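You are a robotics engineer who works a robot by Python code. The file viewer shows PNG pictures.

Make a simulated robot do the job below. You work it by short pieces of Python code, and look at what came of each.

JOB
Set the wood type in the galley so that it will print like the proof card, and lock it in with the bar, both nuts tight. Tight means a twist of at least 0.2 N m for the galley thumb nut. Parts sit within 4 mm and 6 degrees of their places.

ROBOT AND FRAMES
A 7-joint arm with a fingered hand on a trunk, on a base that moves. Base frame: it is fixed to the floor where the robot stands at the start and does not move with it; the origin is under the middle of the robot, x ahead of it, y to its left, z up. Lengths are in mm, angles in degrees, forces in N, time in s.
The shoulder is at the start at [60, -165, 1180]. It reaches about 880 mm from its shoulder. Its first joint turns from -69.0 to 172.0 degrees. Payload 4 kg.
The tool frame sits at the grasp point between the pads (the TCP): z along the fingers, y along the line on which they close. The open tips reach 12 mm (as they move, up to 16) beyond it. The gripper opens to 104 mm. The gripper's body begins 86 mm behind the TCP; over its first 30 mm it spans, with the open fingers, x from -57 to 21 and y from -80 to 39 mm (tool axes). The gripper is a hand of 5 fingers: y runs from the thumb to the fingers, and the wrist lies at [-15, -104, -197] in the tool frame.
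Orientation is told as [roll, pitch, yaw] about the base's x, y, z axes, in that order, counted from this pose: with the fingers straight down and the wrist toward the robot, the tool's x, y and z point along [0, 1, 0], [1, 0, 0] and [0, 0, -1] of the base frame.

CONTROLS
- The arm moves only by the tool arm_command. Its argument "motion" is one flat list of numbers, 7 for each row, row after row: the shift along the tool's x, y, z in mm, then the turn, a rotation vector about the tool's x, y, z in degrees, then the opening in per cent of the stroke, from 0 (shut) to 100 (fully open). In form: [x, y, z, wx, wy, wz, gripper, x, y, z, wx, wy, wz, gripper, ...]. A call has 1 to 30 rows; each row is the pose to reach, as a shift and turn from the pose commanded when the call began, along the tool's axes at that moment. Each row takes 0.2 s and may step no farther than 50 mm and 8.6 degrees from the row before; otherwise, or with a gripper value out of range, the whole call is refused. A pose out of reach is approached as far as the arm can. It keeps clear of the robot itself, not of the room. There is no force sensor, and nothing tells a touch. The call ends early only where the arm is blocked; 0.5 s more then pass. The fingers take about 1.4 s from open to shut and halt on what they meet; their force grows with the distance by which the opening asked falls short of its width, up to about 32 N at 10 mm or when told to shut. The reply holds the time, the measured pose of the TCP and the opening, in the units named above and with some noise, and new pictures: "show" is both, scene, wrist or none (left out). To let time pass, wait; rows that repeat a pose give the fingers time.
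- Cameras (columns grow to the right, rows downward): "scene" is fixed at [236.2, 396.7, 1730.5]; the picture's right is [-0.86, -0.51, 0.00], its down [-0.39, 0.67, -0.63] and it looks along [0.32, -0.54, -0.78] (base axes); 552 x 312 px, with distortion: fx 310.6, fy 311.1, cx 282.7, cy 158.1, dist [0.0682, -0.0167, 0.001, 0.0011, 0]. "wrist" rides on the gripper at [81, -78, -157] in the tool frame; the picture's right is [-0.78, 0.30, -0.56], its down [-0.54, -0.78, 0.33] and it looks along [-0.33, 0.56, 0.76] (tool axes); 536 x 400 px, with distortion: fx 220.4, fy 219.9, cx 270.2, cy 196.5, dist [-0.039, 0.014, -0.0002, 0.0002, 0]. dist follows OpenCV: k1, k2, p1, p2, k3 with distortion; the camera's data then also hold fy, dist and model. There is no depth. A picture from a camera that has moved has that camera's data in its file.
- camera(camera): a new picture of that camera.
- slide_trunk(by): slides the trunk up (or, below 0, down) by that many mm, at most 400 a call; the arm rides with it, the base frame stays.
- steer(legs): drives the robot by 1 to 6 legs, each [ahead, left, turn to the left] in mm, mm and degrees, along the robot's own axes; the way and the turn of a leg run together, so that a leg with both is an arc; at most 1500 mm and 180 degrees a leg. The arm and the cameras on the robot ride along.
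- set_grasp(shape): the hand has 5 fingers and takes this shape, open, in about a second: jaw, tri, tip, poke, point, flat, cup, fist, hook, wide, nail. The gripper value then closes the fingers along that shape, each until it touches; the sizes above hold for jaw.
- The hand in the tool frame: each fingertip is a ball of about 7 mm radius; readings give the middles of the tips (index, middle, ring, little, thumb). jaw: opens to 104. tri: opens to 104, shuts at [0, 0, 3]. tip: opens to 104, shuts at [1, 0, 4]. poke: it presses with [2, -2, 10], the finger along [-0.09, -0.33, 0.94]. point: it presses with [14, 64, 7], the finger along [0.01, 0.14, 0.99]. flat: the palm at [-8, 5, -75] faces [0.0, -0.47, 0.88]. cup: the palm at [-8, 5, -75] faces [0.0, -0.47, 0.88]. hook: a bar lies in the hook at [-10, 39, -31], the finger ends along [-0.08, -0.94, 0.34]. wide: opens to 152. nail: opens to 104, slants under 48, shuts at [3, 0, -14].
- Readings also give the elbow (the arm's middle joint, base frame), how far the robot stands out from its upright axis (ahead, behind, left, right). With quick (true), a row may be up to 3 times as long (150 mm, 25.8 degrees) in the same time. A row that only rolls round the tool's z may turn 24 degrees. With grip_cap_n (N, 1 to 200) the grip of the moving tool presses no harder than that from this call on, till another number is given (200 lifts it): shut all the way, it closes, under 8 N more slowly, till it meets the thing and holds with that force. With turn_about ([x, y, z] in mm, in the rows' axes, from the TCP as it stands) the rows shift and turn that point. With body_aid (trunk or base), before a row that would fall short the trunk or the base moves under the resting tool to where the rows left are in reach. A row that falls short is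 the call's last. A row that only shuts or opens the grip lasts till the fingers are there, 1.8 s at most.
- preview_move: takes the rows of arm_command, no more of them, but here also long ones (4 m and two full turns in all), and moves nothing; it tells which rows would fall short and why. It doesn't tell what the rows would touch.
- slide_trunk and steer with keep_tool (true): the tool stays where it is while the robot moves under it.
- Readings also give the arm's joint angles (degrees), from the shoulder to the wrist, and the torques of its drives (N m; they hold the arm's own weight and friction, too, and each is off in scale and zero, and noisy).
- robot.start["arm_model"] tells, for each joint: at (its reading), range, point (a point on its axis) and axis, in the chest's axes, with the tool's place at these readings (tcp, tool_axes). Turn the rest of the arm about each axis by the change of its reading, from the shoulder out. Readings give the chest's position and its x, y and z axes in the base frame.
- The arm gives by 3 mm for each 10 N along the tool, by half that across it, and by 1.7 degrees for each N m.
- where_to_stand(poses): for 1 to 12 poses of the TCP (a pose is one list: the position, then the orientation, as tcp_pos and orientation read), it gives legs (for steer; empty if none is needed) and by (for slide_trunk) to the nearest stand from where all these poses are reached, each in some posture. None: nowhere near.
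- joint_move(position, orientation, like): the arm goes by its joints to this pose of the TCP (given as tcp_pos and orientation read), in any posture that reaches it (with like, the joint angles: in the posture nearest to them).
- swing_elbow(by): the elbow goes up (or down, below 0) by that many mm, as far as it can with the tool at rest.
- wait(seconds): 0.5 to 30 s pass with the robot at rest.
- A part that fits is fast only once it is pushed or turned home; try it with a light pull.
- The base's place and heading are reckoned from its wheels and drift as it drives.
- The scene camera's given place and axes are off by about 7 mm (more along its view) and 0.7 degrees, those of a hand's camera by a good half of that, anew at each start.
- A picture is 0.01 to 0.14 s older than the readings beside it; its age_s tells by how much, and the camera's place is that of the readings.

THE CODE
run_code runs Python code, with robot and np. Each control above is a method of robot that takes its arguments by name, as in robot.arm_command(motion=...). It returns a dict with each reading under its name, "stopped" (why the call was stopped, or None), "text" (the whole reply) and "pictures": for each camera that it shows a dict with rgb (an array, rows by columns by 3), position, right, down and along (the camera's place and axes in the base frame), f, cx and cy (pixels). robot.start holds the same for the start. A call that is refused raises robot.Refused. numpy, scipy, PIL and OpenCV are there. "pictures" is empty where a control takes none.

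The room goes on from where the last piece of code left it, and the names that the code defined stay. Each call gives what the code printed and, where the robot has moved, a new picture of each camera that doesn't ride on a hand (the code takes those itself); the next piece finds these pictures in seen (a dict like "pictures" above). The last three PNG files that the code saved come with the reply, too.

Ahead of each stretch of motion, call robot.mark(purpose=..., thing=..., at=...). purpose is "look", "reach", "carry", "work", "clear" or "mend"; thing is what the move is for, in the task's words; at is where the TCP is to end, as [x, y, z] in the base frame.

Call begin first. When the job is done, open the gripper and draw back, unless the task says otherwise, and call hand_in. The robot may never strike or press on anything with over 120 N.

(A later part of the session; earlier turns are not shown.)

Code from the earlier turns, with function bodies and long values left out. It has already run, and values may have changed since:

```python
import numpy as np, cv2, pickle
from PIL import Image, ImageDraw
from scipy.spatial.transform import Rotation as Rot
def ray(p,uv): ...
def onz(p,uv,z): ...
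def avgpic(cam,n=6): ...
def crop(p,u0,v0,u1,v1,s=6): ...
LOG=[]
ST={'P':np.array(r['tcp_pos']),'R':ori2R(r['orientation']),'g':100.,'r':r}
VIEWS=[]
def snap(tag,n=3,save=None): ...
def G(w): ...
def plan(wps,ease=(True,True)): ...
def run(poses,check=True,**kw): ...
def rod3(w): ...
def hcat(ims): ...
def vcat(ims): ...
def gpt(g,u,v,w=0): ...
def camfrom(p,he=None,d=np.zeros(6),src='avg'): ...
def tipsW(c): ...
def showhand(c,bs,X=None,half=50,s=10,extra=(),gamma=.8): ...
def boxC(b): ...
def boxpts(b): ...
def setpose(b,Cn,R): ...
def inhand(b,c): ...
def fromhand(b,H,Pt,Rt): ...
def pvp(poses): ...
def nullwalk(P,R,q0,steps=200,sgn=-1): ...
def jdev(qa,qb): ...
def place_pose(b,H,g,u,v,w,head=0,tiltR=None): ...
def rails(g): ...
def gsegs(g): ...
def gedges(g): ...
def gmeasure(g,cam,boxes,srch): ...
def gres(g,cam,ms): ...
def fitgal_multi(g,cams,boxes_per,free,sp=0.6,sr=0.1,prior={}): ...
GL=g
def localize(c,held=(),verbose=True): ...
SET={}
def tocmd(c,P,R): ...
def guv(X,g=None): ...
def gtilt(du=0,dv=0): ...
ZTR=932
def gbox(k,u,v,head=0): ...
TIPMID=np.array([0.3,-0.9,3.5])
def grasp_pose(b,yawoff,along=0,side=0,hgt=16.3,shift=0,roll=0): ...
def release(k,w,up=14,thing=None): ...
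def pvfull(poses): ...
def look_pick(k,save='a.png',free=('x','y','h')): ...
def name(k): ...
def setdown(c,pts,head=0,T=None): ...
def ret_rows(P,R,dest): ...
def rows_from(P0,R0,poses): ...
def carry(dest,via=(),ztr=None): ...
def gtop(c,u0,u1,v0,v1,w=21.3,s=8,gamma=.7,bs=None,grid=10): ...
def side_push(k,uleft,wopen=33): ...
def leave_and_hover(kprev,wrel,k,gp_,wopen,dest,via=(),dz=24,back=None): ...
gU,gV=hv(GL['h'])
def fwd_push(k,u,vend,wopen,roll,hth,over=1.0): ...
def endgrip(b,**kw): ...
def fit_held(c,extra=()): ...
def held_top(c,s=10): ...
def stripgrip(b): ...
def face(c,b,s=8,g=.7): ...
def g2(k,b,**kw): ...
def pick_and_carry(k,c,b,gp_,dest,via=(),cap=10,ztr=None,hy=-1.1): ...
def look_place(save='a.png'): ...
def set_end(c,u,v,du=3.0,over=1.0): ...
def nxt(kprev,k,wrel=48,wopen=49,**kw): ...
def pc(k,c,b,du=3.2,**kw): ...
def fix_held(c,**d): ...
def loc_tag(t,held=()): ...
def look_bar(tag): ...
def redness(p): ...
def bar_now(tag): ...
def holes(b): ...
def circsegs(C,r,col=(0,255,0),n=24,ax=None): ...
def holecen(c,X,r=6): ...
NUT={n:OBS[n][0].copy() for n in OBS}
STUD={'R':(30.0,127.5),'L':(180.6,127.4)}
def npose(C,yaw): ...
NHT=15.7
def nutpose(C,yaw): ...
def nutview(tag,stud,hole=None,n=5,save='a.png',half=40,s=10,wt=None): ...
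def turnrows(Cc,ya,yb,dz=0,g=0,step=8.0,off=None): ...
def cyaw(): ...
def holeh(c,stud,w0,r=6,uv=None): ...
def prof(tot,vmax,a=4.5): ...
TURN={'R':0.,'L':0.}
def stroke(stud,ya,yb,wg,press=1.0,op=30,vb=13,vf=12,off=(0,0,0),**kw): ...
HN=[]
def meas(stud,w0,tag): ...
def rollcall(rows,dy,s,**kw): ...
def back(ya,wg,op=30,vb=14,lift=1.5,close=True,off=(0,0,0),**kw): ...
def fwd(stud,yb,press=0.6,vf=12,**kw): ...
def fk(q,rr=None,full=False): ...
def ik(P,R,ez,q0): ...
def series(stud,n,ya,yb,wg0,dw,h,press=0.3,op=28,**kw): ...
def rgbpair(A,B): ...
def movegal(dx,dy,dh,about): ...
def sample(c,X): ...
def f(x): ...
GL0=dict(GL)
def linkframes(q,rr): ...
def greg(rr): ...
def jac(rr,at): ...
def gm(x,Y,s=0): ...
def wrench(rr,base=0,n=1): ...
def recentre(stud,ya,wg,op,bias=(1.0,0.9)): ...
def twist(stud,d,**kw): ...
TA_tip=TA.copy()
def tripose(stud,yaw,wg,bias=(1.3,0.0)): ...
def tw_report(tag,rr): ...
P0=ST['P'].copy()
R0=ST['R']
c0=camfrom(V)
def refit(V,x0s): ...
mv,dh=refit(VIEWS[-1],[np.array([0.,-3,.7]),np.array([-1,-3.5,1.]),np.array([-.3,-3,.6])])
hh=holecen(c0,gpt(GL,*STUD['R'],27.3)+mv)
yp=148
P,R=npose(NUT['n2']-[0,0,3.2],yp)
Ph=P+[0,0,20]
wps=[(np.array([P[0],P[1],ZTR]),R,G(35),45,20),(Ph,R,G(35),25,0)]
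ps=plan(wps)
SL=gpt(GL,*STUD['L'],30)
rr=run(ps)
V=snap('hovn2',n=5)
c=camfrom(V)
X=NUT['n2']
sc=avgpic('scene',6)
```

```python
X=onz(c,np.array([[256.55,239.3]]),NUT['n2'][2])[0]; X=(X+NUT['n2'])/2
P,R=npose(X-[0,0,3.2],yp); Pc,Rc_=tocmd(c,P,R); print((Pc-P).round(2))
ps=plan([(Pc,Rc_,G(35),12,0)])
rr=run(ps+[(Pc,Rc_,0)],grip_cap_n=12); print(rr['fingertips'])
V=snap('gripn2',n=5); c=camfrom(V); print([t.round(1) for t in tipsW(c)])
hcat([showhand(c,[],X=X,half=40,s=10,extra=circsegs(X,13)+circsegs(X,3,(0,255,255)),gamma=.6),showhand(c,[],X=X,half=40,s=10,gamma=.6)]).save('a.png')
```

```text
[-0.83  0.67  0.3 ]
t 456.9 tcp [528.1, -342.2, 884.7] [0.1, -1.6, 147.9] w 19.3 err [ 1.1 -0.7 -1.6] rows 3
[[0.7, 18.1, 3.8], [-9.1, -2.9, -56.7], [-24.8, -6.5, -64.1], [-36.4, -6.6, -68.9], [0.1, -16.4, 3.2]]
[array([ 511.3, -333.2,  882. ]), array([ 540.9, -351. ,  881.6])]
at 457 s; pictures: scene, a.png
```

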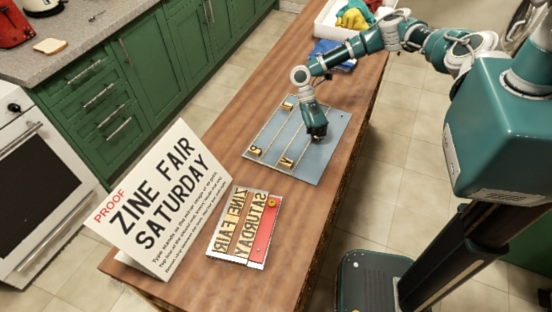

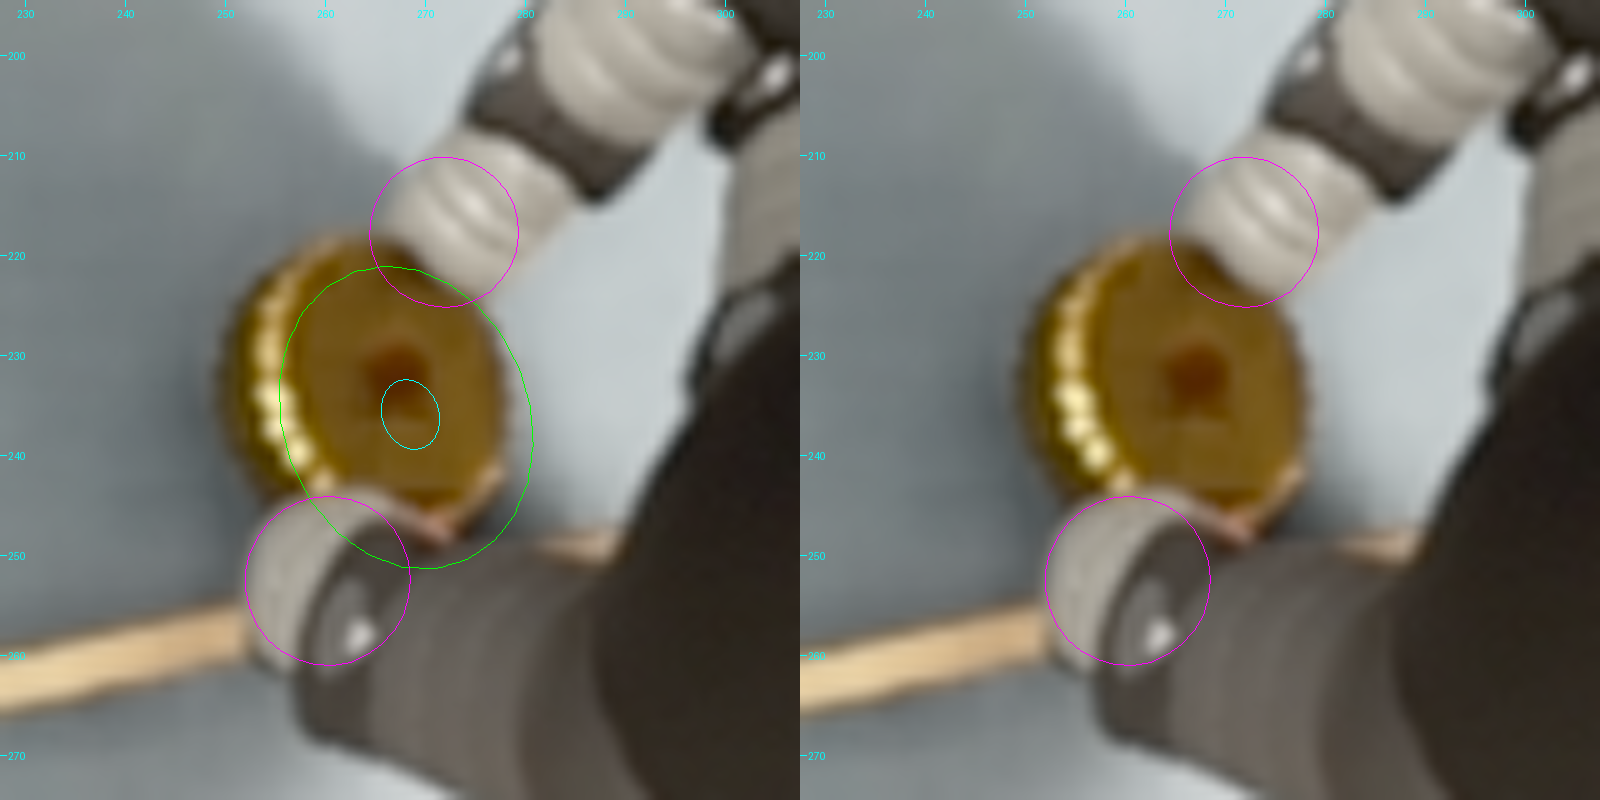

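```python
Xn=onz(c,np.array([[267.1,232.3]]),NUT['n2'][2])[0]
NH={'top':c['Rt'].T@(Xn-c['Pt']),'ax':c['Rt'].T@np.array([0,0,1.])}; print(Xn.round(2),NH)
y0=150
Ph,Rh=nutpose(gpt(GL,*STUD['L'],24.5+NHT+12)-[1.0,0.4,0],y0); print(Ph)
wps=[(np.array([ST['P'][0],ST['P'][1],ZTR+3]),ST['R'],0,22,14),(np.array([Ph[0],Ph[1],ZTR+3]),Rh,0,45,10),(Ph,Rh,0,15,0)]
ps=plan(wps); print(len(ps)); pvfull(ps+[(*nutpose(gpt(GL,*STUD['L'],31),y),0) for y in np.linspace(y0,55,4)])
robot.mark(purpose='carry',thing='galley thumb nut',at=[float(v) for v in nutpose(gpt(GL,*STUD['L'],31.3),y0)[0]])
rr=run(ps); print(rr['joint angles'],rr['elbow'],rr['fingertips'])
V=snap('overL',n=6); c0=camfrom(V); c=localize(c0)
Xn=c['Pt']+c['Rt']@NH['top']; print('nut top',guv(Xn).round(2))
S=gpt(GL,*STUD['L'],24.5)
ex=circsegs(Xn,13)+circsegs(Xn,3,(0,255,255))+circsegs(Xn-[0,0,10],13,(255,0,0))+circsegs(S,3,(255,255,0))+circsegs(S-[0,0,13.8],3,(255,255,0))
hcat([showhand(c,[SET['bar']],X=Xn-[0,0,10],half=45,s=9,extra=ex,gamma=.6),showhand(c,[],X=Xn-[0,0,10],half=45,s=9,gamma=.6)]).save('a.png')
Image.fromarray(V['rgb'].astype(np.uint8)).resize((1072,800),Image.LANCZOS).save('b.png')
```

```text
[ 525.11 -343.84  885.63] {'top': array([ 2.38078174,  0.85867591, -0.3544067 ]), 'ax': array([ 0.00131169,  0.02867579, -0.9995879 ])}
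[472.5051934  133.46154339 921.35176489]
14
t 460.9 tcp [472.8, 133.2, 921.3] [0.1, -1.6, 150.2] w 22.6 err [ 0.3 -0.3 -0.1] rows 14
[63.5, 2.6, -77.7, 53.7, 101.1, -76.9, -85.3] [455.1, -204.2, 1166.6] [[-0.6, 17.8, 4.7], [-9.5, -2.4, -58.0], [-25.6, -3.8, -65.1], [-37.1, -5.7, -70.0], [0.1, -16.4, 3.2]]
loc [7] [-0.95  0.18 -0.15  0.01  0.06  0.05] dTCP [-1.22  0.16 -0.1 ]
nut top [180.73 129.27  52.02]
at 461 s; pictures: scene, a.png, b.png
```

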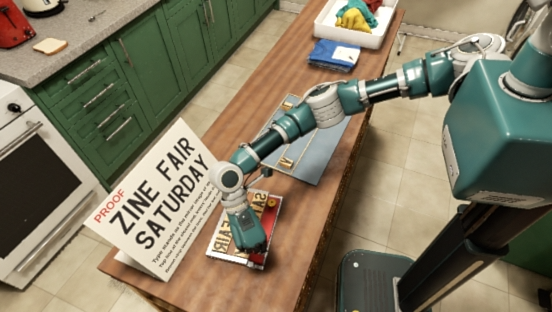

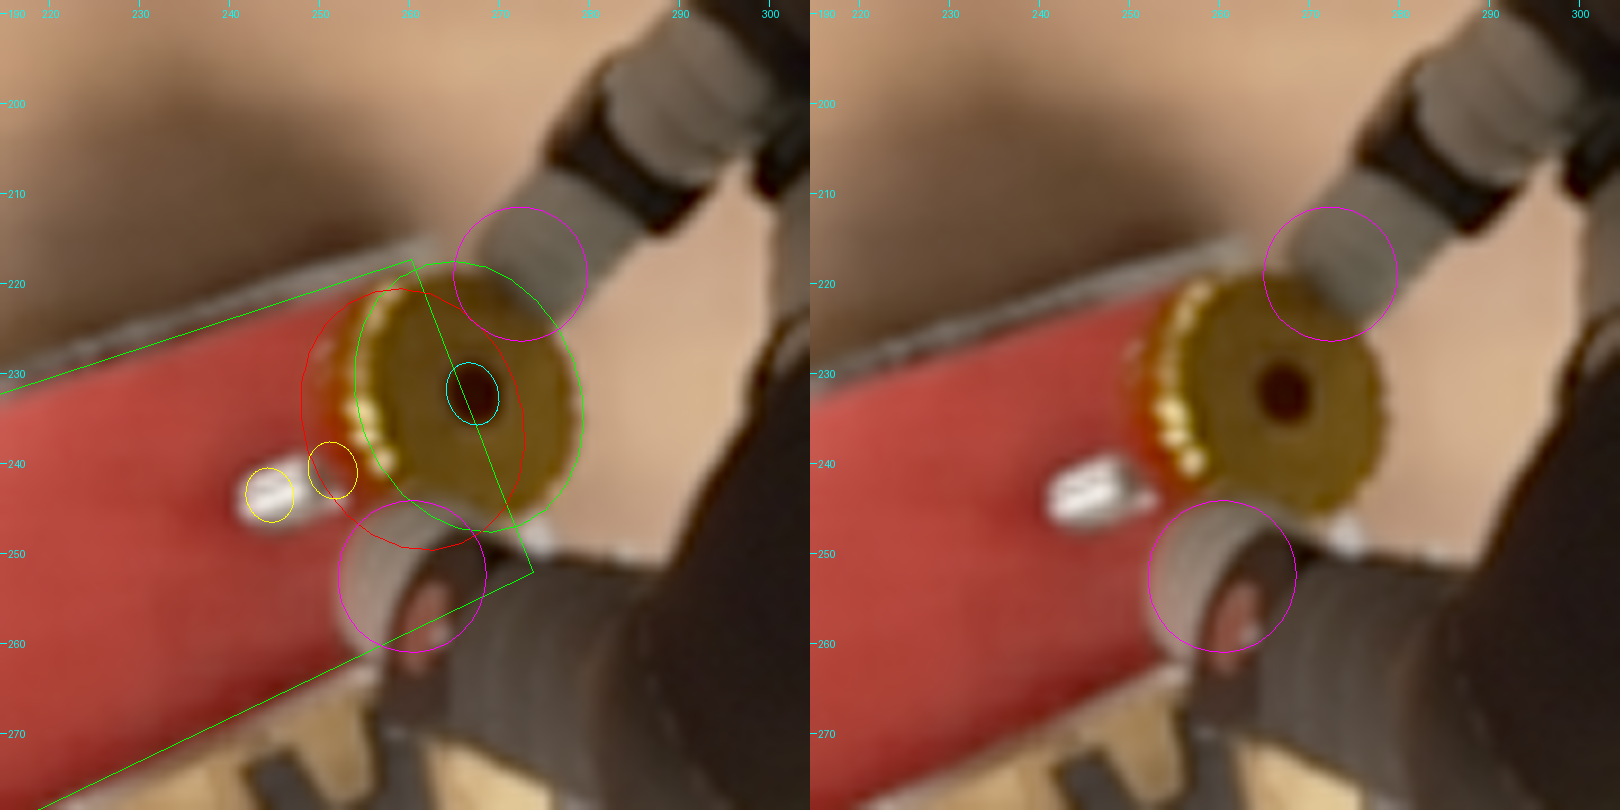

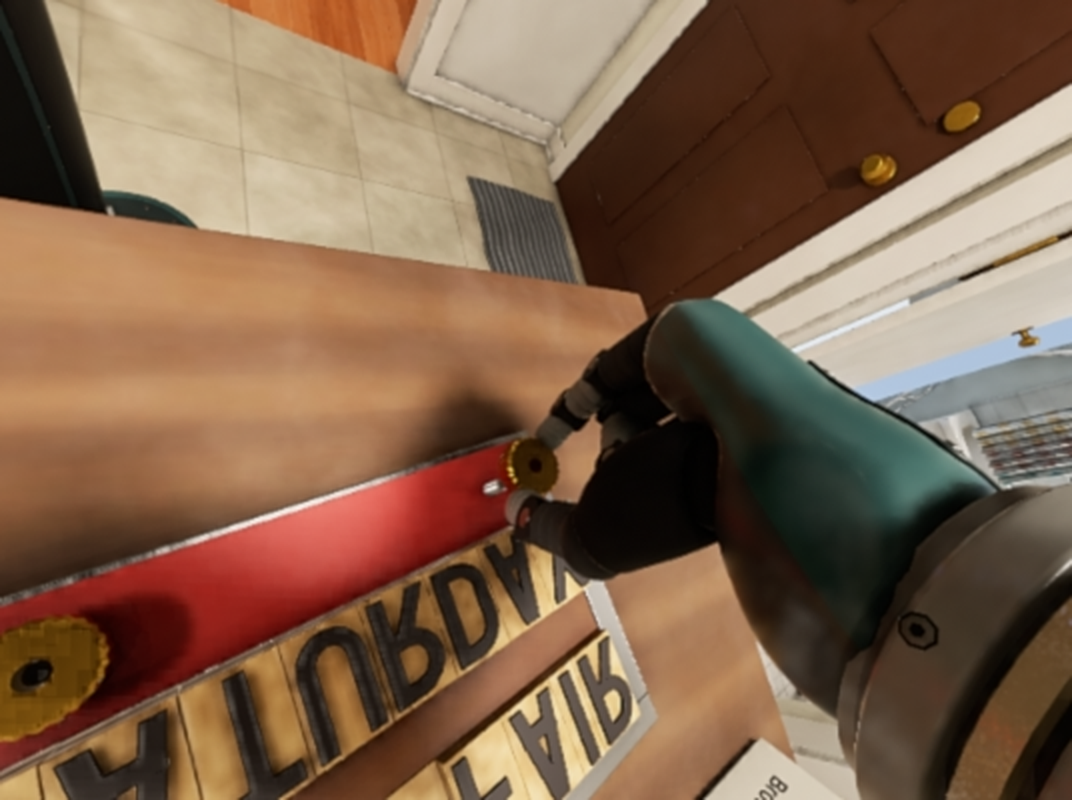

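```python
Xs=onz(c,np.array([[244.0,244.4]]),GL['z']+10.7)[0]; print(guv(Xs).round(2))
d=ray(c,np.array([[267.1,232.3]]))[0]; Xn2=c['position']+d*np.linalg.norm(Xn-c['position']); NH['top']=c['Rt'].T@(Xn2-c['Pt'])
Xs=(Xs*0.8+gpt(GL,*STUD['L'],10.7)*0.2)
P1,R1=tocmd(c,*nutpose(Xs+[0,0,24.5+NHT+4-10.7],y0)); P2,R2=tocmd(c,*nutpose(Xs+[0,0,33.5-10.7],y0))
print((P1-ST['P']).round(2))
hy=-gU*0.4
ps=plan([(P1+hy,R1,0,6,1),(P2+hy,R2,0,4,0)])
rr=run(ps); print(rr['fingertips'],wrench(rr)[0].round(2))
c=nutview('onL','L'); print(holeh(c,'L',33.5))
```

```text
[179.67 126.85  10.7 ]
[ 2.47 -0.16 -7.81]
t 462.0 tcp [475.8, 134.3, 903.8] [-0.1, -1.1, 149.6] w 22.7 err [1.2 1.1 1. ] rows 4
[[-0.6, 17.8, 4.7], [-9.5, -2.4, -58.0], [-25.6, -3.8, -65.1], [-37.1, -5.7, -70.0], [0.1, -16.4, 3.2]] [ 0.3   0.03  0.74 -0.02 -0.01  0.03]
loc [8] [ 0.01 -0.21 -0.26 -0.03  0.02 -0.03] dTCP [ 0.   -0.28 -0.31]
model nut top [179.76 126.35  33.55] tips [array([194.3, 135.6,  28.8]), array([168.6, 113.1,  29.7])]
(np.float64(32.14316368126992), np.float64(0.8073113038838492), array([266.8140817, 232.0944728]))
at 462 s; pictures: scene, a.png
```

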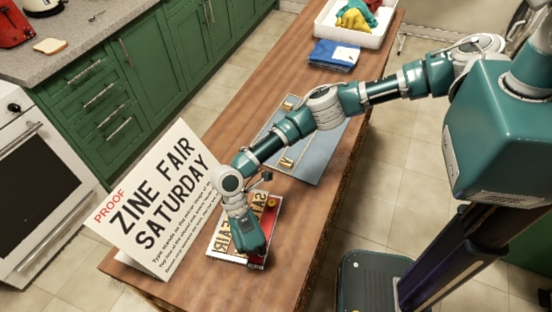

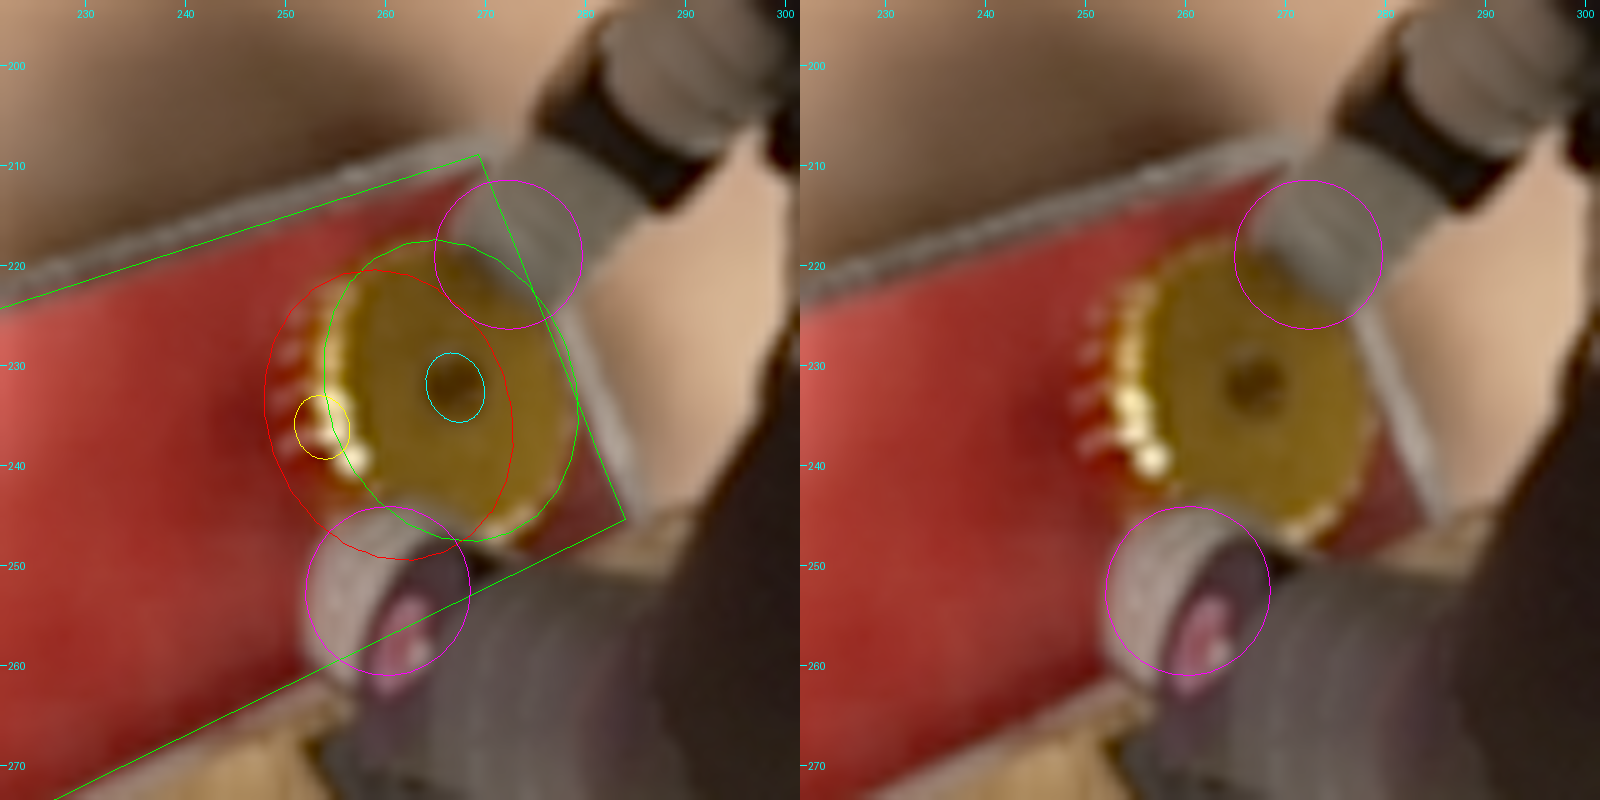

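```python
STUD['L']=(179.9,127.0)
Cc=ST['P']+ST['R']@NH['top']; print('cmd centre',guv(Cc).round(2))
y=cyaw(); ps=[]
for a in prof(y-60,8.2,a=4.2):
    Q=rod3([0,0,-a]); ps.append((Cc+Q@(ST['P']-Cc)-gU*0.5*min(1,a/20)+np.array([0,0,-3.6*min(1,a/24)]),Q@ST['R'],0))
robot.mark(purpose='work',thing='galley thumb nut',at=[float(v) for v in ps[-1][0]])
rr=run(ps); TURN['L']=70.; print(rr['joint angles'],rr['elbow'],wrench(rr)[0].round(2))
c=nutview('onL2','L'); print(holeh(c,'L',31.3))
```

```text
cmd centre [179.65 126.56  33.68]
t 464.7 tcp [475.8, 129.4, 900.3] [0.0, -1.3, 60.1] w 21.1 err [ 2.  -0.1  1.1] rows 12
[50.9, 15.6, -79.7, 92.0, 27.9, -59.0, 41.9] [446.4, -294.2, 1109.1] [-0.66  2.01 -2.58 -0.02  0.05 -0.03]
loc [23] [-1.25  0.86  0.56  0.02 -0.01  0.06] dTCP [-1.26  1.03  0.59]
model nut top [180.61 126.46  31.  ] tips [array([190.1, 112.9,  27.6]), array([166. , 136.7,  27.3])]
(np.float64(31.186960664788067), np.float64(0.8314710174533343), array([266.68434679, 232.30443949]))
at 465 s; pictures: scene, a.png
```

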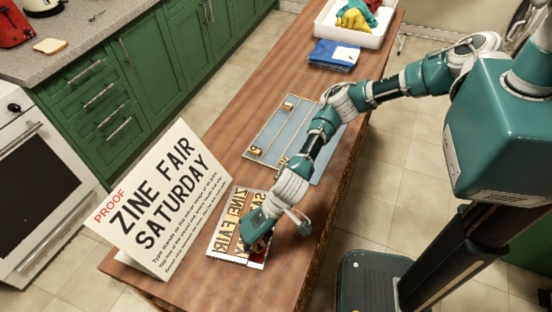

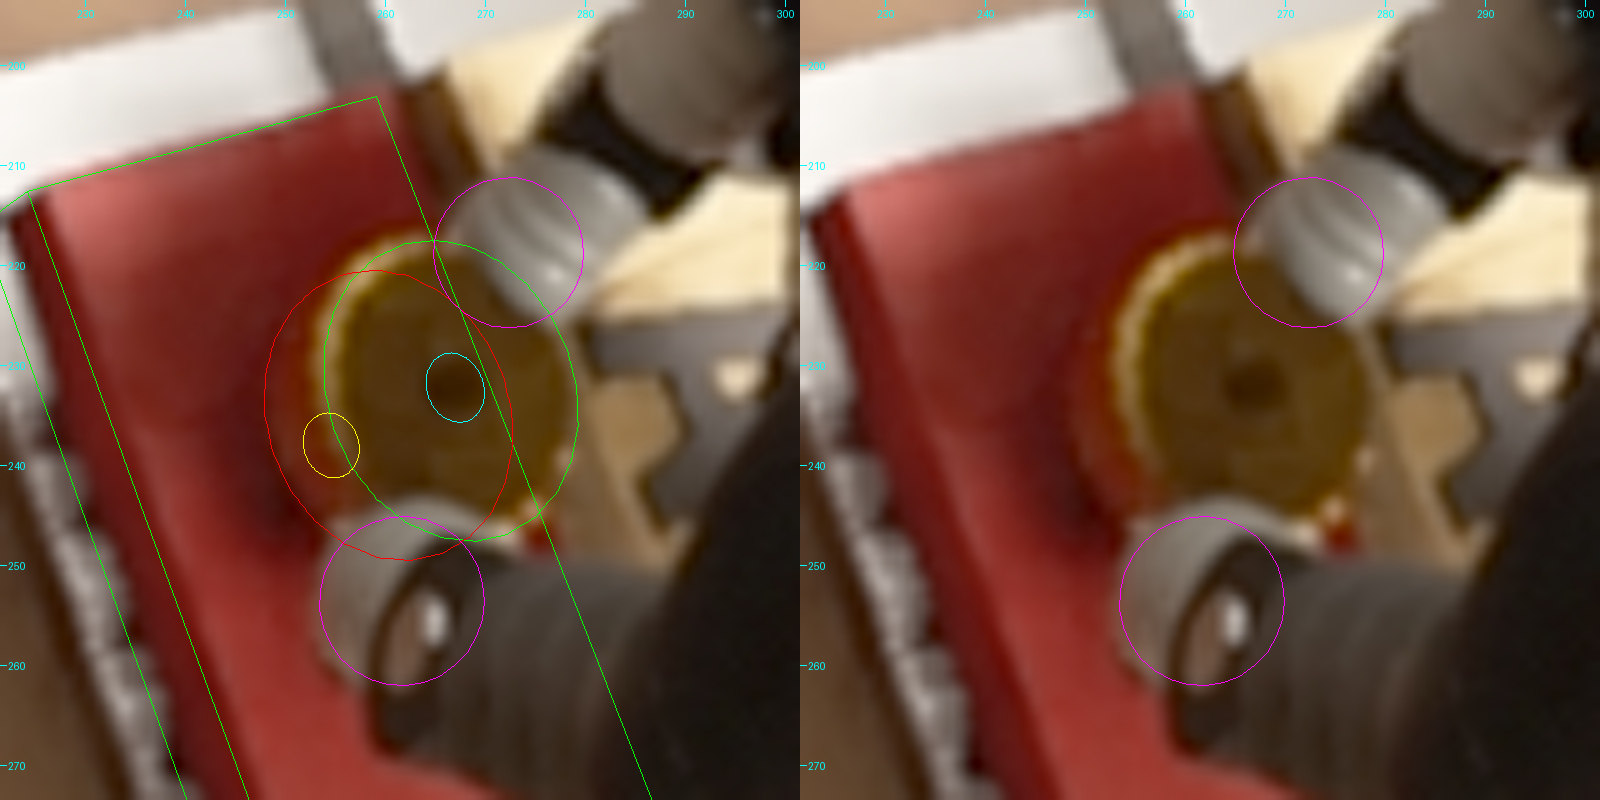

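```python
vs=[camfrom(V_) for V_ in VIEWS if V_['tag'] in ('R_done','overL','onL','onL2')]
g,d,ns,sd=fitgal_multi(GL,vs,[list(SET.values())]*4,['x','y','h'],sp=0.6,sr=0.1); ab=gpt(GL,*STUD['R'],0); mv=gpt(g,*STUD['R'],0)-ab; print(ns,mv.round(2),round(g['h']-GL['h'],2),sd.round(2),d.round(2))
movegal(float(mv[0]),float(mv[1]),g['h']-GL['h'],ab)
obs=[]
for V_,w_ in ((VIEWS[-2],33.5),(VIEWS[-1],31.1)):
    cc=localize(camfrom(V_),verbose=False); print(guv(onz(cc,np.array([[266.8,232.2]]),GL['z']+w_)[0]).round(2))
STUD['L']=(180.3,127.2)
TA=TA_tip
P0=ST['P']+[0,0,1.5]; R0=ST['R']; y=cyaw(); C0=P0+R0@TA
P1,R1=npose(gpt(GL,*STUD['L'],28.6)-[1.3,0.4,0],150); C1=P1+R1@TIPMID*[1,1,0]+R1@TA*[0,0,1]
ps=[(P0,R0,0),(P0,R0,G(27.5))]; dv=(Rot.from_matrix(R1)*Rot.from_matrix(R0).inv()).as_rotvec()
for a in prof(150-y,8.2,a=4.2):
    t=a/(150-y); R=Rot.from_rotvec(dv*t).as_matrix()@R0; C=C0+(C1-C0)*min(1,3*t)+np.array([0,0,1.5*np.sin(np.pi*min(1,t*1.0))**.5 if t<.99 else 0]); ps.append((C-R@TA,R,G(29)))
ps.append((ps[-1][0],ps[-1][1],0))
print(guv(C0).round(1),guv(C1).round(1),guv(ps[-1][0]+ps[-1][1]@TIPMID).round(1))
rr=run(ps); print(rr['joint angles'],wrench(rr)[0].round(2)); c1,h=meas('L',31,'L_b')
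rr=fwd('L',66,press=1.2); print(wrench(rr)[0].round(2)); c,h2=meas('L',31,'L_f')
hcat([showhand(cc,[],X=gpt(GL,*STUD['L'],24),half=40,s=10,gamma=.6,extra=circsegs(gpt(GL,*STUD['L'],hh),13)+circsegs(gpt(GL,*STUD['L'],hh),3,(0,255,255))) for cc,hh in ((c1,h),(c,h2))]).save('a.png')
```

```text
[21, 7, 8, 11] [ 0.48 -0.15  0.  ] -0.05 [0.65 0.58 0.15] [[ 0.2  -0.25  0.1  -0.01 -0.03  0.  ]
 [-0.44  0.04 -0.12 -0.    0.04  0.03]
 [ 0.34 -0.35 -0.2  -0.05 -0.02 -0.05]
 [-0.16  0.89  0.48  0.04 -0.03  0.02]]
[179.51 126.62  33.5 ]
[180.77 126.8   31.1 ]
[177.  127.6  31.2] [180.3 128.6  32.1] [180.5 128.9  28.6]
t 469.5 tcp [471.2, 132.8, 900.6] [0.1, -1.8, 150.1] w 19.7 err [ 1.   0.5 -1.1] rows 15
[63.0, 2.0, -80.6, 51.3, 103.1, -74.5, -87.8] [-1.58  0.05  0.08 -0.   -0.01  0.02]
   turn 70.0 top 31.20 miss 0.38 [268.3 236.4] tips [array([191.8, 139.7,  27.5]), array([167.3, 114.7,  28.2])]
t 472.3 None [1.6, -0.6, 66.0] w 18.7 err [ 1.  -0.2  0.6] q [ 56  16 -85  90  37 -53  38] tq [14.65, -5.54, 7.24, 4.63, 0.09, 0.61, -0.09] 9
[-2.57  0.27 -0.65 -0.05 -0.02 -0.13]
   turn 153.99999999999997 top 31.59 miss 0.15 [268.2 236.3] tips [array([194.4, 117. ,  27.3]), array([167.5, 139. ,  28.9])]
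at 472 s; pictures: scene, a.png
```

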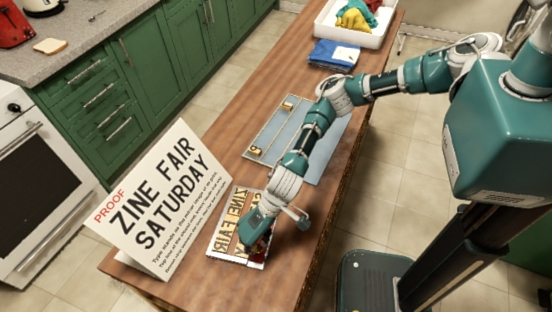

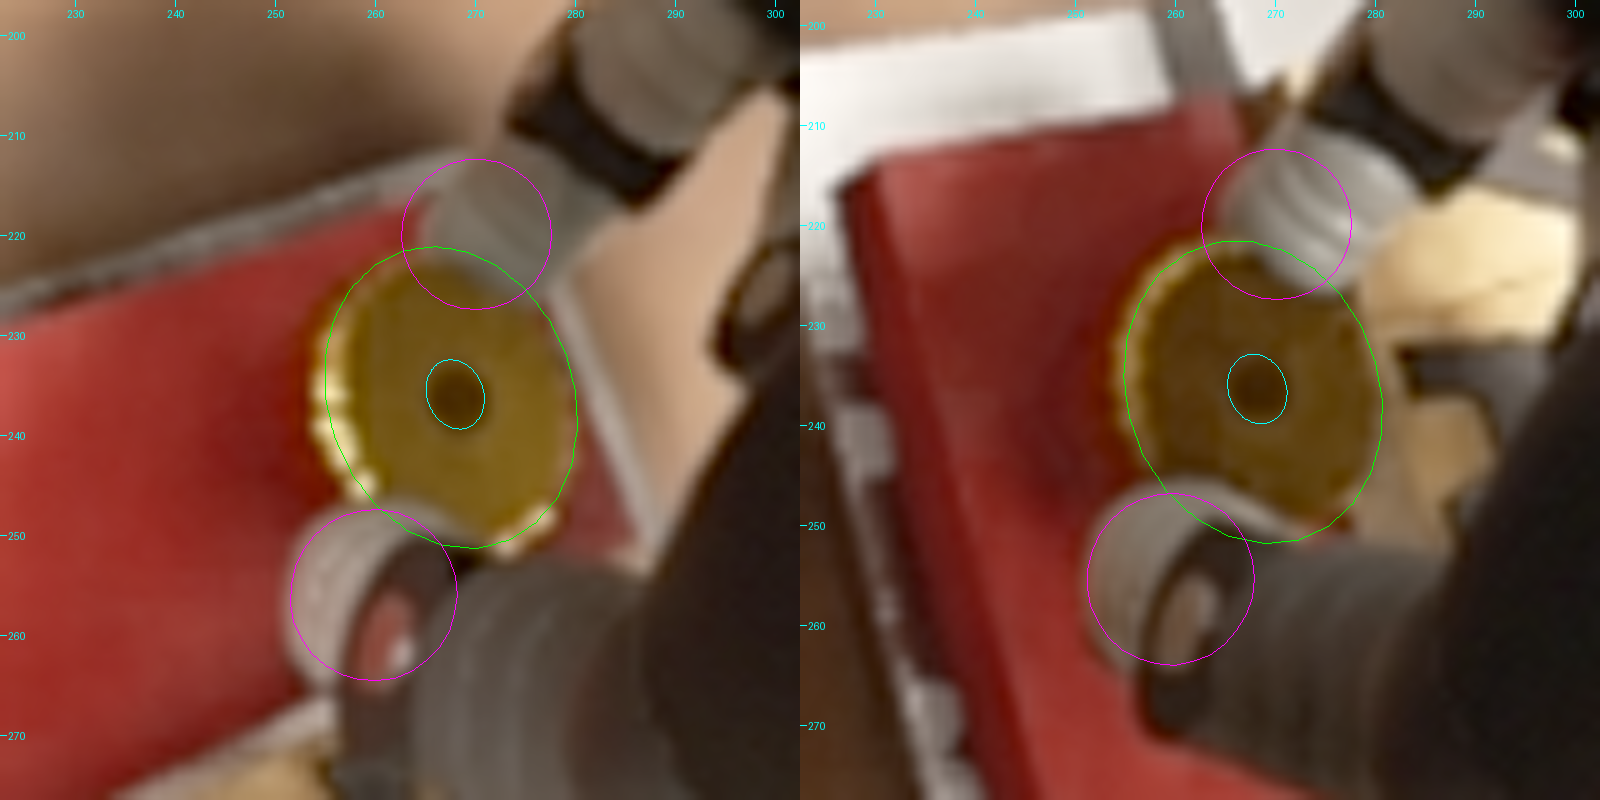

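```python
def series(stud,n,ya,yb,wg0,dw,h,press=0.3,op=28,wmin=17.5,**kw):
    ims=[]
    for k in range(n):
        rr=stroke(stud,ya,yb,wg0+dw*k,press=press,op=op,vb=14,vf=13,**kw); w,_=wrench(rr); c,h1=meas(stud,h,stud+'_s')
        if abs(h1-h)<1.5: h=h1
        ims.append(showhand(c,[],X=gpt(GL,*STUD[stud],24),half=32,s=8,gamma=.7,extra=circsegs(gpt(GL,*STUD[stud],h),13)+circsegs(gpt(GL,*STUD[stud],h),3,(0,255,255))))
        q=rr['joint angles']; err=np.array(rr['tcp_pos'])-ST['P']; print('   q',np.round(q).astype(int),rr['elbow'][2],'W',w.round(2))
        if abs(q[5])<30 or w[5]<-0.2 or np.hypot(w[0],w[1])>4.8 or np.hypot(err[0],err[1])>3.6 or rr['gripper_width']<wmin: print('GUARD'); break
    vcat([hcat(ims[i:i+3]) for i in range(0,len(ims),3)]).save('a.png'); return c,h
c,h=series('L',5,151,64,29.1,-0.2,31.3,press=0.9)
```

```text
t 478.5 None [1.8, -0.7, 64.1] w 16.1 err [ 0.8 -0.4 -0.4] tips [-0.5, 14.9, 5.4] [0.2, -19.1, 2.5] tq [15.48, -5.32, 7.45, 5.04, 0.2, 0.38, -0.06] 20
   turn 240.99999999999997 top 31.53 miss 0.34 [268.7 236.9] tips [array([193.2, 116.4,  26.9]), array([168.7, 140.1,  29.4])]
   q [ 58  16 -87  91  36 -53  43] 1142.4 W [-3.5  -2.22  1.94 -0.07 -0.03 -0.19]
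GUARD
at 479 s; pictures: scene, a.png
```

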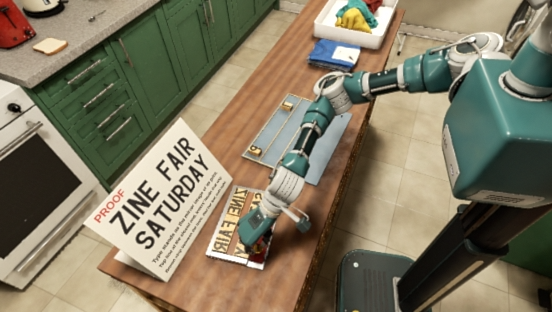

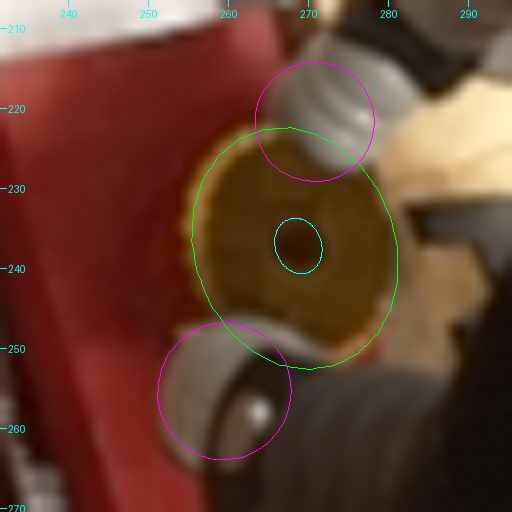

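```python
stroke('L',151,64,28.8,press=1.0,op=28,vb=14,vf=13,off=gU*0.6+gV*0.2); print(wrench(ST['r'])[0].round(2)); c,h=meas('L',31.3,'L_s')
c,h=series('L',3,151,64,28.6,-0.22,h,press=0.9,wmin=14)
```

```text
t 484.7 None [1.9, -0.6, 64.3] w 18.5 err [ 0.8 -0.9 -0.3] tips [-0.2, 15.1, 4.2] [-1.4, -18.9, 3.1] tq [15.59, -5.41, 8.14, 4.5, 0.1, 0.55, -0.1] 20
[-2.75 -0.82  1.36 -0.08 -0.01 -0.13]
   turn 328.0 top 31.14 miss 0.01 [268.5 237.2] tips [array([193.3, 116.2,  27.7]), array([167.6, 138.4,  28.4])]
t 490.8 None [1.8, -0.4, 63.8] w 19.8 err [ 1.3  0.7 -0.8] tips [0.5, 15.5, 3.6] [-0.4, -20.0, 3.2] tq [15.12, -5.21, 7.81, 4.28, 0.27, 0.72, -0.09] 20
   turn 415.0 top 30.89 miss 0.32 [268.  237.4] tips [array([194.4, 115.6,  27.8]), array([167.9, 139.3,  27.9])]
   q [ 64  16 -95  91  38 -50  49] 1165.3 W [-3.07  0.25 -0.32 -0.05  0.04 -0.08]
t 497.2 None [1.8, -0.5, 63.9] w 19.7 err [ 0.9  0.3 -0.6] tips [0.5, 15.5, 3.6] [-0.5, -20.4, 3.1] tq [16.57, -4.31, 8.36, 4.17, -0.1, 0.56, -0.17] 20
   turn 502.0 top 30.90 miss 0.13 [268.2 237.1] tips [array([194. , 116.2,  28.1]), array([167.1, 140. ,  28.3])]
   q [ 65  16 -96  91  38 -49  50] 1173.7 W [-2.04 -1.21  1.97 -0.04 -0.   -0.05]
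t 503.5 None [1.7, -0.5, 63.9] w 18.2 err [ 1.2  0.4 -0.4] tips [0.5, 15.5, 3.6] [-0.4, -20.2, 2.4] tq [16.3, -4.72, 7.45, 3.87, 0.34, 0.55, -0.11] 20
   turn 589.0 top 30.25 miss 0.20 [267.6 237.2] tips [array([194. , 115.9,  28. ]), array([167.3, 139.6,  28.8])]
   q [ 66  16 -97  91  38 -49  51] 1174.3 W [-2.65 -0.87  0.16 -0.06  0.06 -0.08]
at 504 s; pictures: scene, a.png
```

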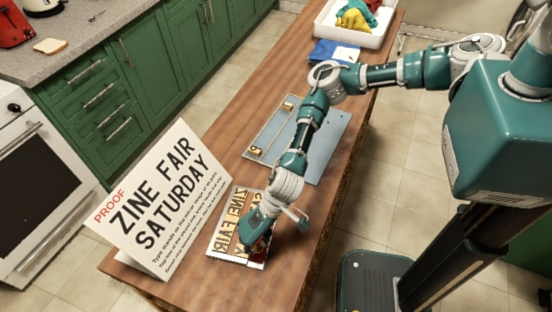

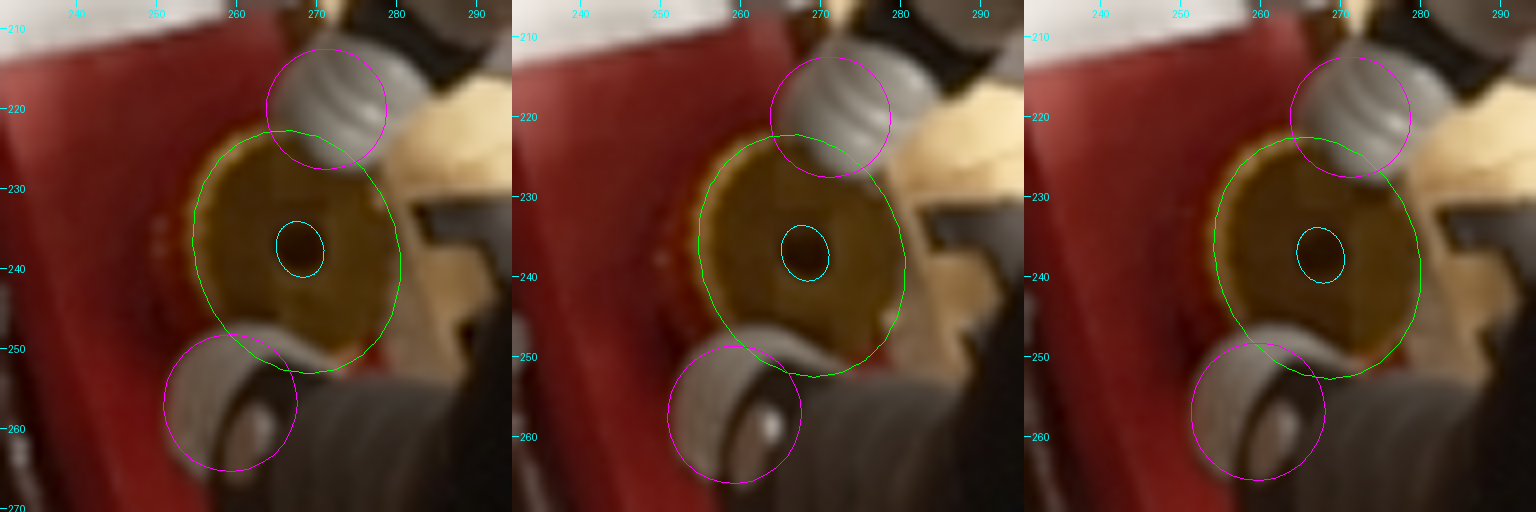

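```python
c,h=series('L',4,149,66,27.7,-0.22,30.2,press=0.4,wmin=14)
```

```text
t 509.8 None [1.6, -0.4, 65.8] w 18.2 err [ 2.5  0.6 -0.3] tips [0.5, 15.5, 3.6] [-0.4, -20.5, 1.9] tq [16.01, -4.16, 7.62, 4.19, 0.16, 0.35, -0.18] 20
   turn 672.0 top 29.85 miss 0.08 [267.5 237.4] tips [array([194.2, 116. ,  27.3]), array([166.6, 139.1,  28.7])]
   q [ 67  16 -98  90  40 -46  49] 1183.0 W [-2.98 -2.55  1.35 -0.05 -0.01 -0.06]
t 516.0 None [1.5, -0.5, 66.1] w 19.7 err [ 1.5  1.7 -0.4] tips [0.5, 15.5, 3.6] [-0.6, -20.1, 3.4] tq [16.28, -5.17, 8.44, 3.03, -0.15, 0.81, -0.06] 20
   turn 755.0 top 29.76 miss 0.07 [268.4 237.4] tips [array([194.7, 116.4,  26.5]), array([167.1, 139. ,  26.4])]
   q [  68   16 -100   90   40  -46   50] 1189.1 W [-1.04  2.77 -1.5  -0.07  0.01 -0.15]
t 522.3 None [1.9, -0.3, 66.0] w 19.7 err [1.5 1.6 0.3] tips [0.5, 15.5, 3.6] [-0.6, -20.1, 3.4] tq [15.81, -4.11, 7.25, 3.9, 0.31, 0.52, -0.05] 20
   turn 838.0 top 29.73 miss 0.39 [268. 237.] tips [array([194.6, 116.5,  26.9]), array([167. , 139.1,  26.9])]
   q [  70   16 -102   90   41  -44   52] 1195.3 W [-3.25 -1.24 -0.37 -0.02  0.02 -0.15]
t 528.4 None [1.6, -0.2, 66.1] w 19.4 err [ 1.6  1.7 -0.3] tips [0.5, 15.5, 3.6] [0.4, -19.8, 2.8] tq [15.76, -4.14, 8.24, 3.41, 0.21, 0.45, -0.14] 20
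   turn 921.0 top 29.62 miss 0.35 [268.2 237. ] tips [array([194.5, 116.5,  26.4]), array([167.8, 139.5,  27.1])]
   q [  70   16 -102   90   41  -45   52] 1196.6 W [-2.24 -0.93  0.41 -0.07  0.03 -0.09]
at 528 s; pictures: scene, a.png
```

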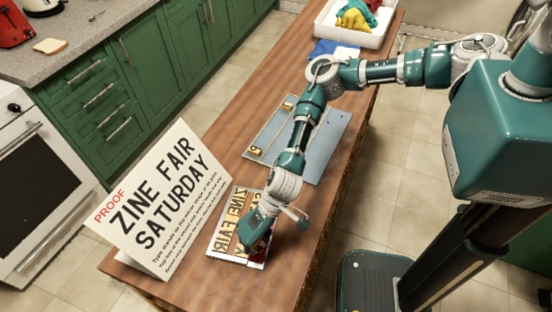

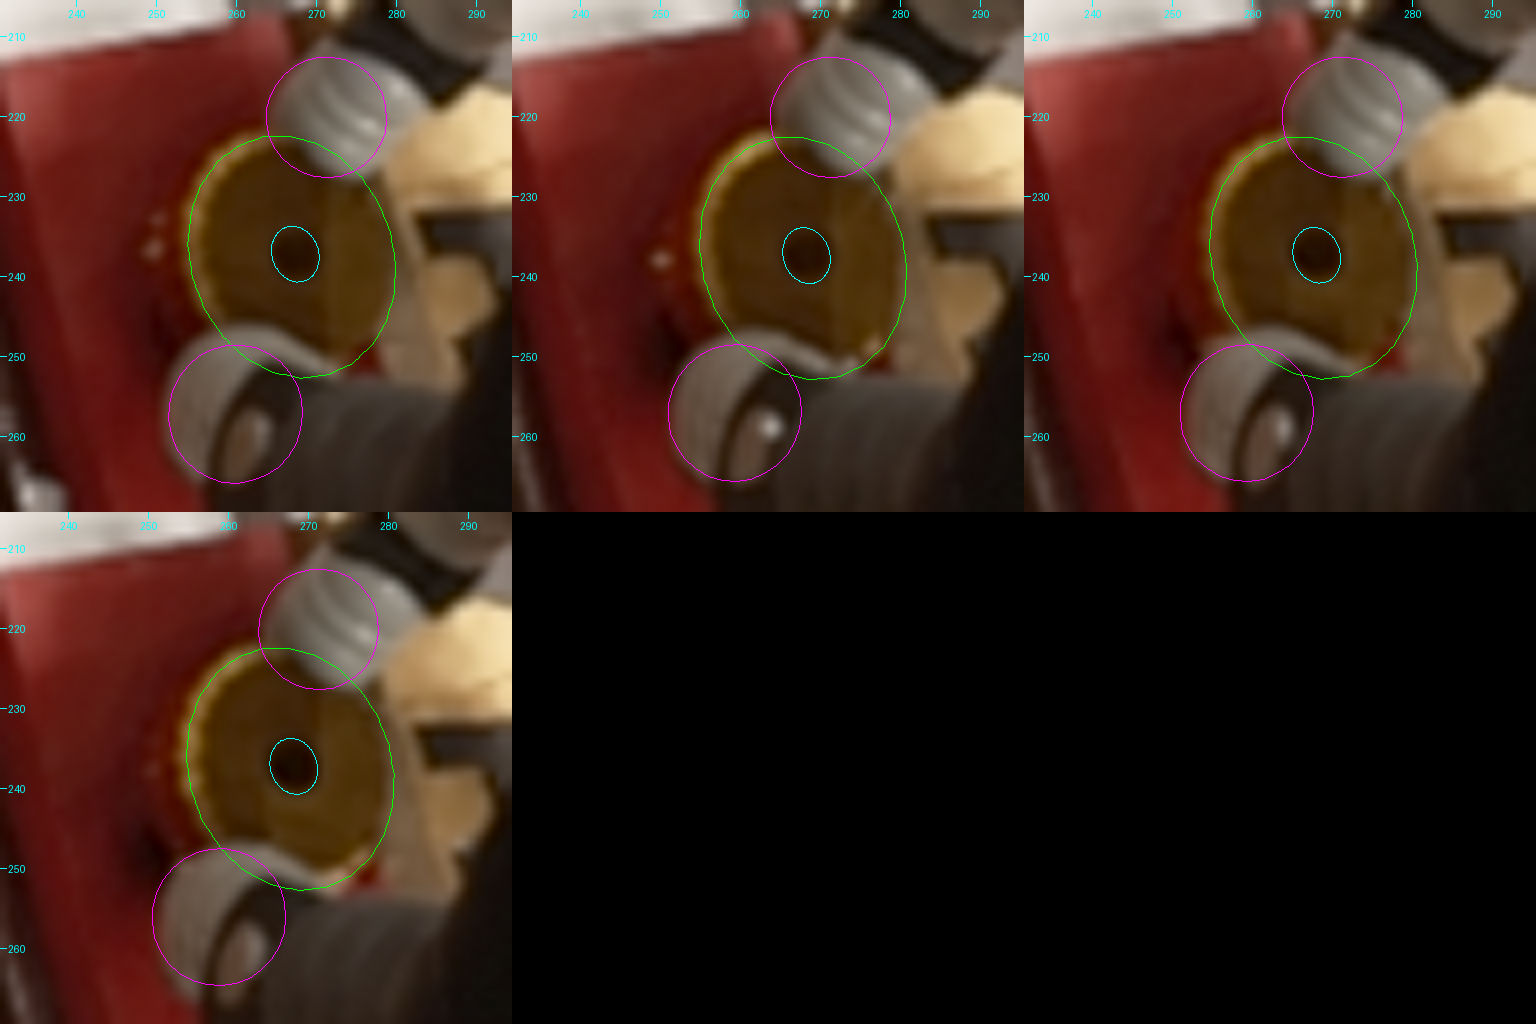

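```python
c,h=series('L',4,145,68,26.7,-0.21,29.3,press=0.3,wmin=14)
a=np.array([(t,h_+t/360) for s_,t,h_,m in HN if s_=='L' and t>100]); print(a.round(2).T, a[:,1].mean())
```

```text
t 534.4 None [1.7, -0.6, 68.0] w 17.3 err [1.6 1.2 0.4] tips [1.6, 14.9, 4.6] [0.3, -19.6, 3.1] tq [15.76, -4.19, 7.56, 3.63, 0.38, 0.56, -0.2] 18
   turn 998.0 top 29.28 miss 0.25 [267.8 236.8] tips [array([194.8, 118.2,  25.8]), array([167.2, 138.9,  26.9])]
   q [  70   16 -102   90   42  -43   49] 1194.2 W [-2.68 -1.07 -0.35 -0.05  0.06  0.02]
t 540.3 None [1.6, -0.5, 68.1] w 16.6 err [ 1.8  1.7 -0. ] tips [-0.4, 15.3, 4.3] [-0.4, -19.6, 2.9] tq [16.39, -3.81, 8.14, 3.48, 0.09, 0.49, -0.16] 18
   turn 1075.0 top 28.95 miss 0.18 [267.8 237.3] tips [array([194.2, 116.1,  25.4]), array([167.1, 138. ,  26.5])]
   q [  68   16 -101   90   42  -44   47] 1187.5 W [-1.84 -1.13  0.79 -0.05  0.02 -0.06]
t 546.0 None [1.3, -0.6, 68.2] w 19.1 err [ 1.8  0.3 -0.8] tips [2.3, 15.8, 4.0] [-0.4, -19.6, 2.9] tq [15.93, -4.88, 8.14, 4.35, 0.35, 0.73, -0.1] 18
   turn 1152.0 top 28.87 miss 0.29 [267.5 236.5] tips [array([195.7, 117.8,  25.7]), array([166.5, 137.9,  26.4])]
   q [ 67  16 -99  90  41 -45  46] 1183.4 W [-3.45 -0.88  1.23 -0.05  0.03 -0.06]
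t 551.8 None [1.4, -0.5, 68.1] w 18.4 err [1.3 0.3 0.7] tips [1.3, 15.1, 3.9] [-1.4, -19.4, 3.0] tq [15.91, -3.2, 7.62, 3.47, 0.19, 0.43, -0.07] 18
   turn 1229.0 top 28.61 miss 0.20 [268.1 237.6] tips [array([195.5, 117.9,  25.7]), array([166.9, 137.5,  26.2])]
   q [ 66  16 -97  90  41 -46  45] 1179.8 W [-1.76 -1.24 -0.19 -0.01  0.06 -0.16]
[[ 154.    241.    328.    415.    502.    589.    672.    755.    838.    921.    998.   1075.   1152.   1229.  ]
 [  32.01   32.2    32.05   32.04   32.29   31.88   31.72   31.86   32.06   32.17   32.05   31.94   32.07   32.03]] 32.02730138186728
at 552 s; pictures: scene, a.png
```

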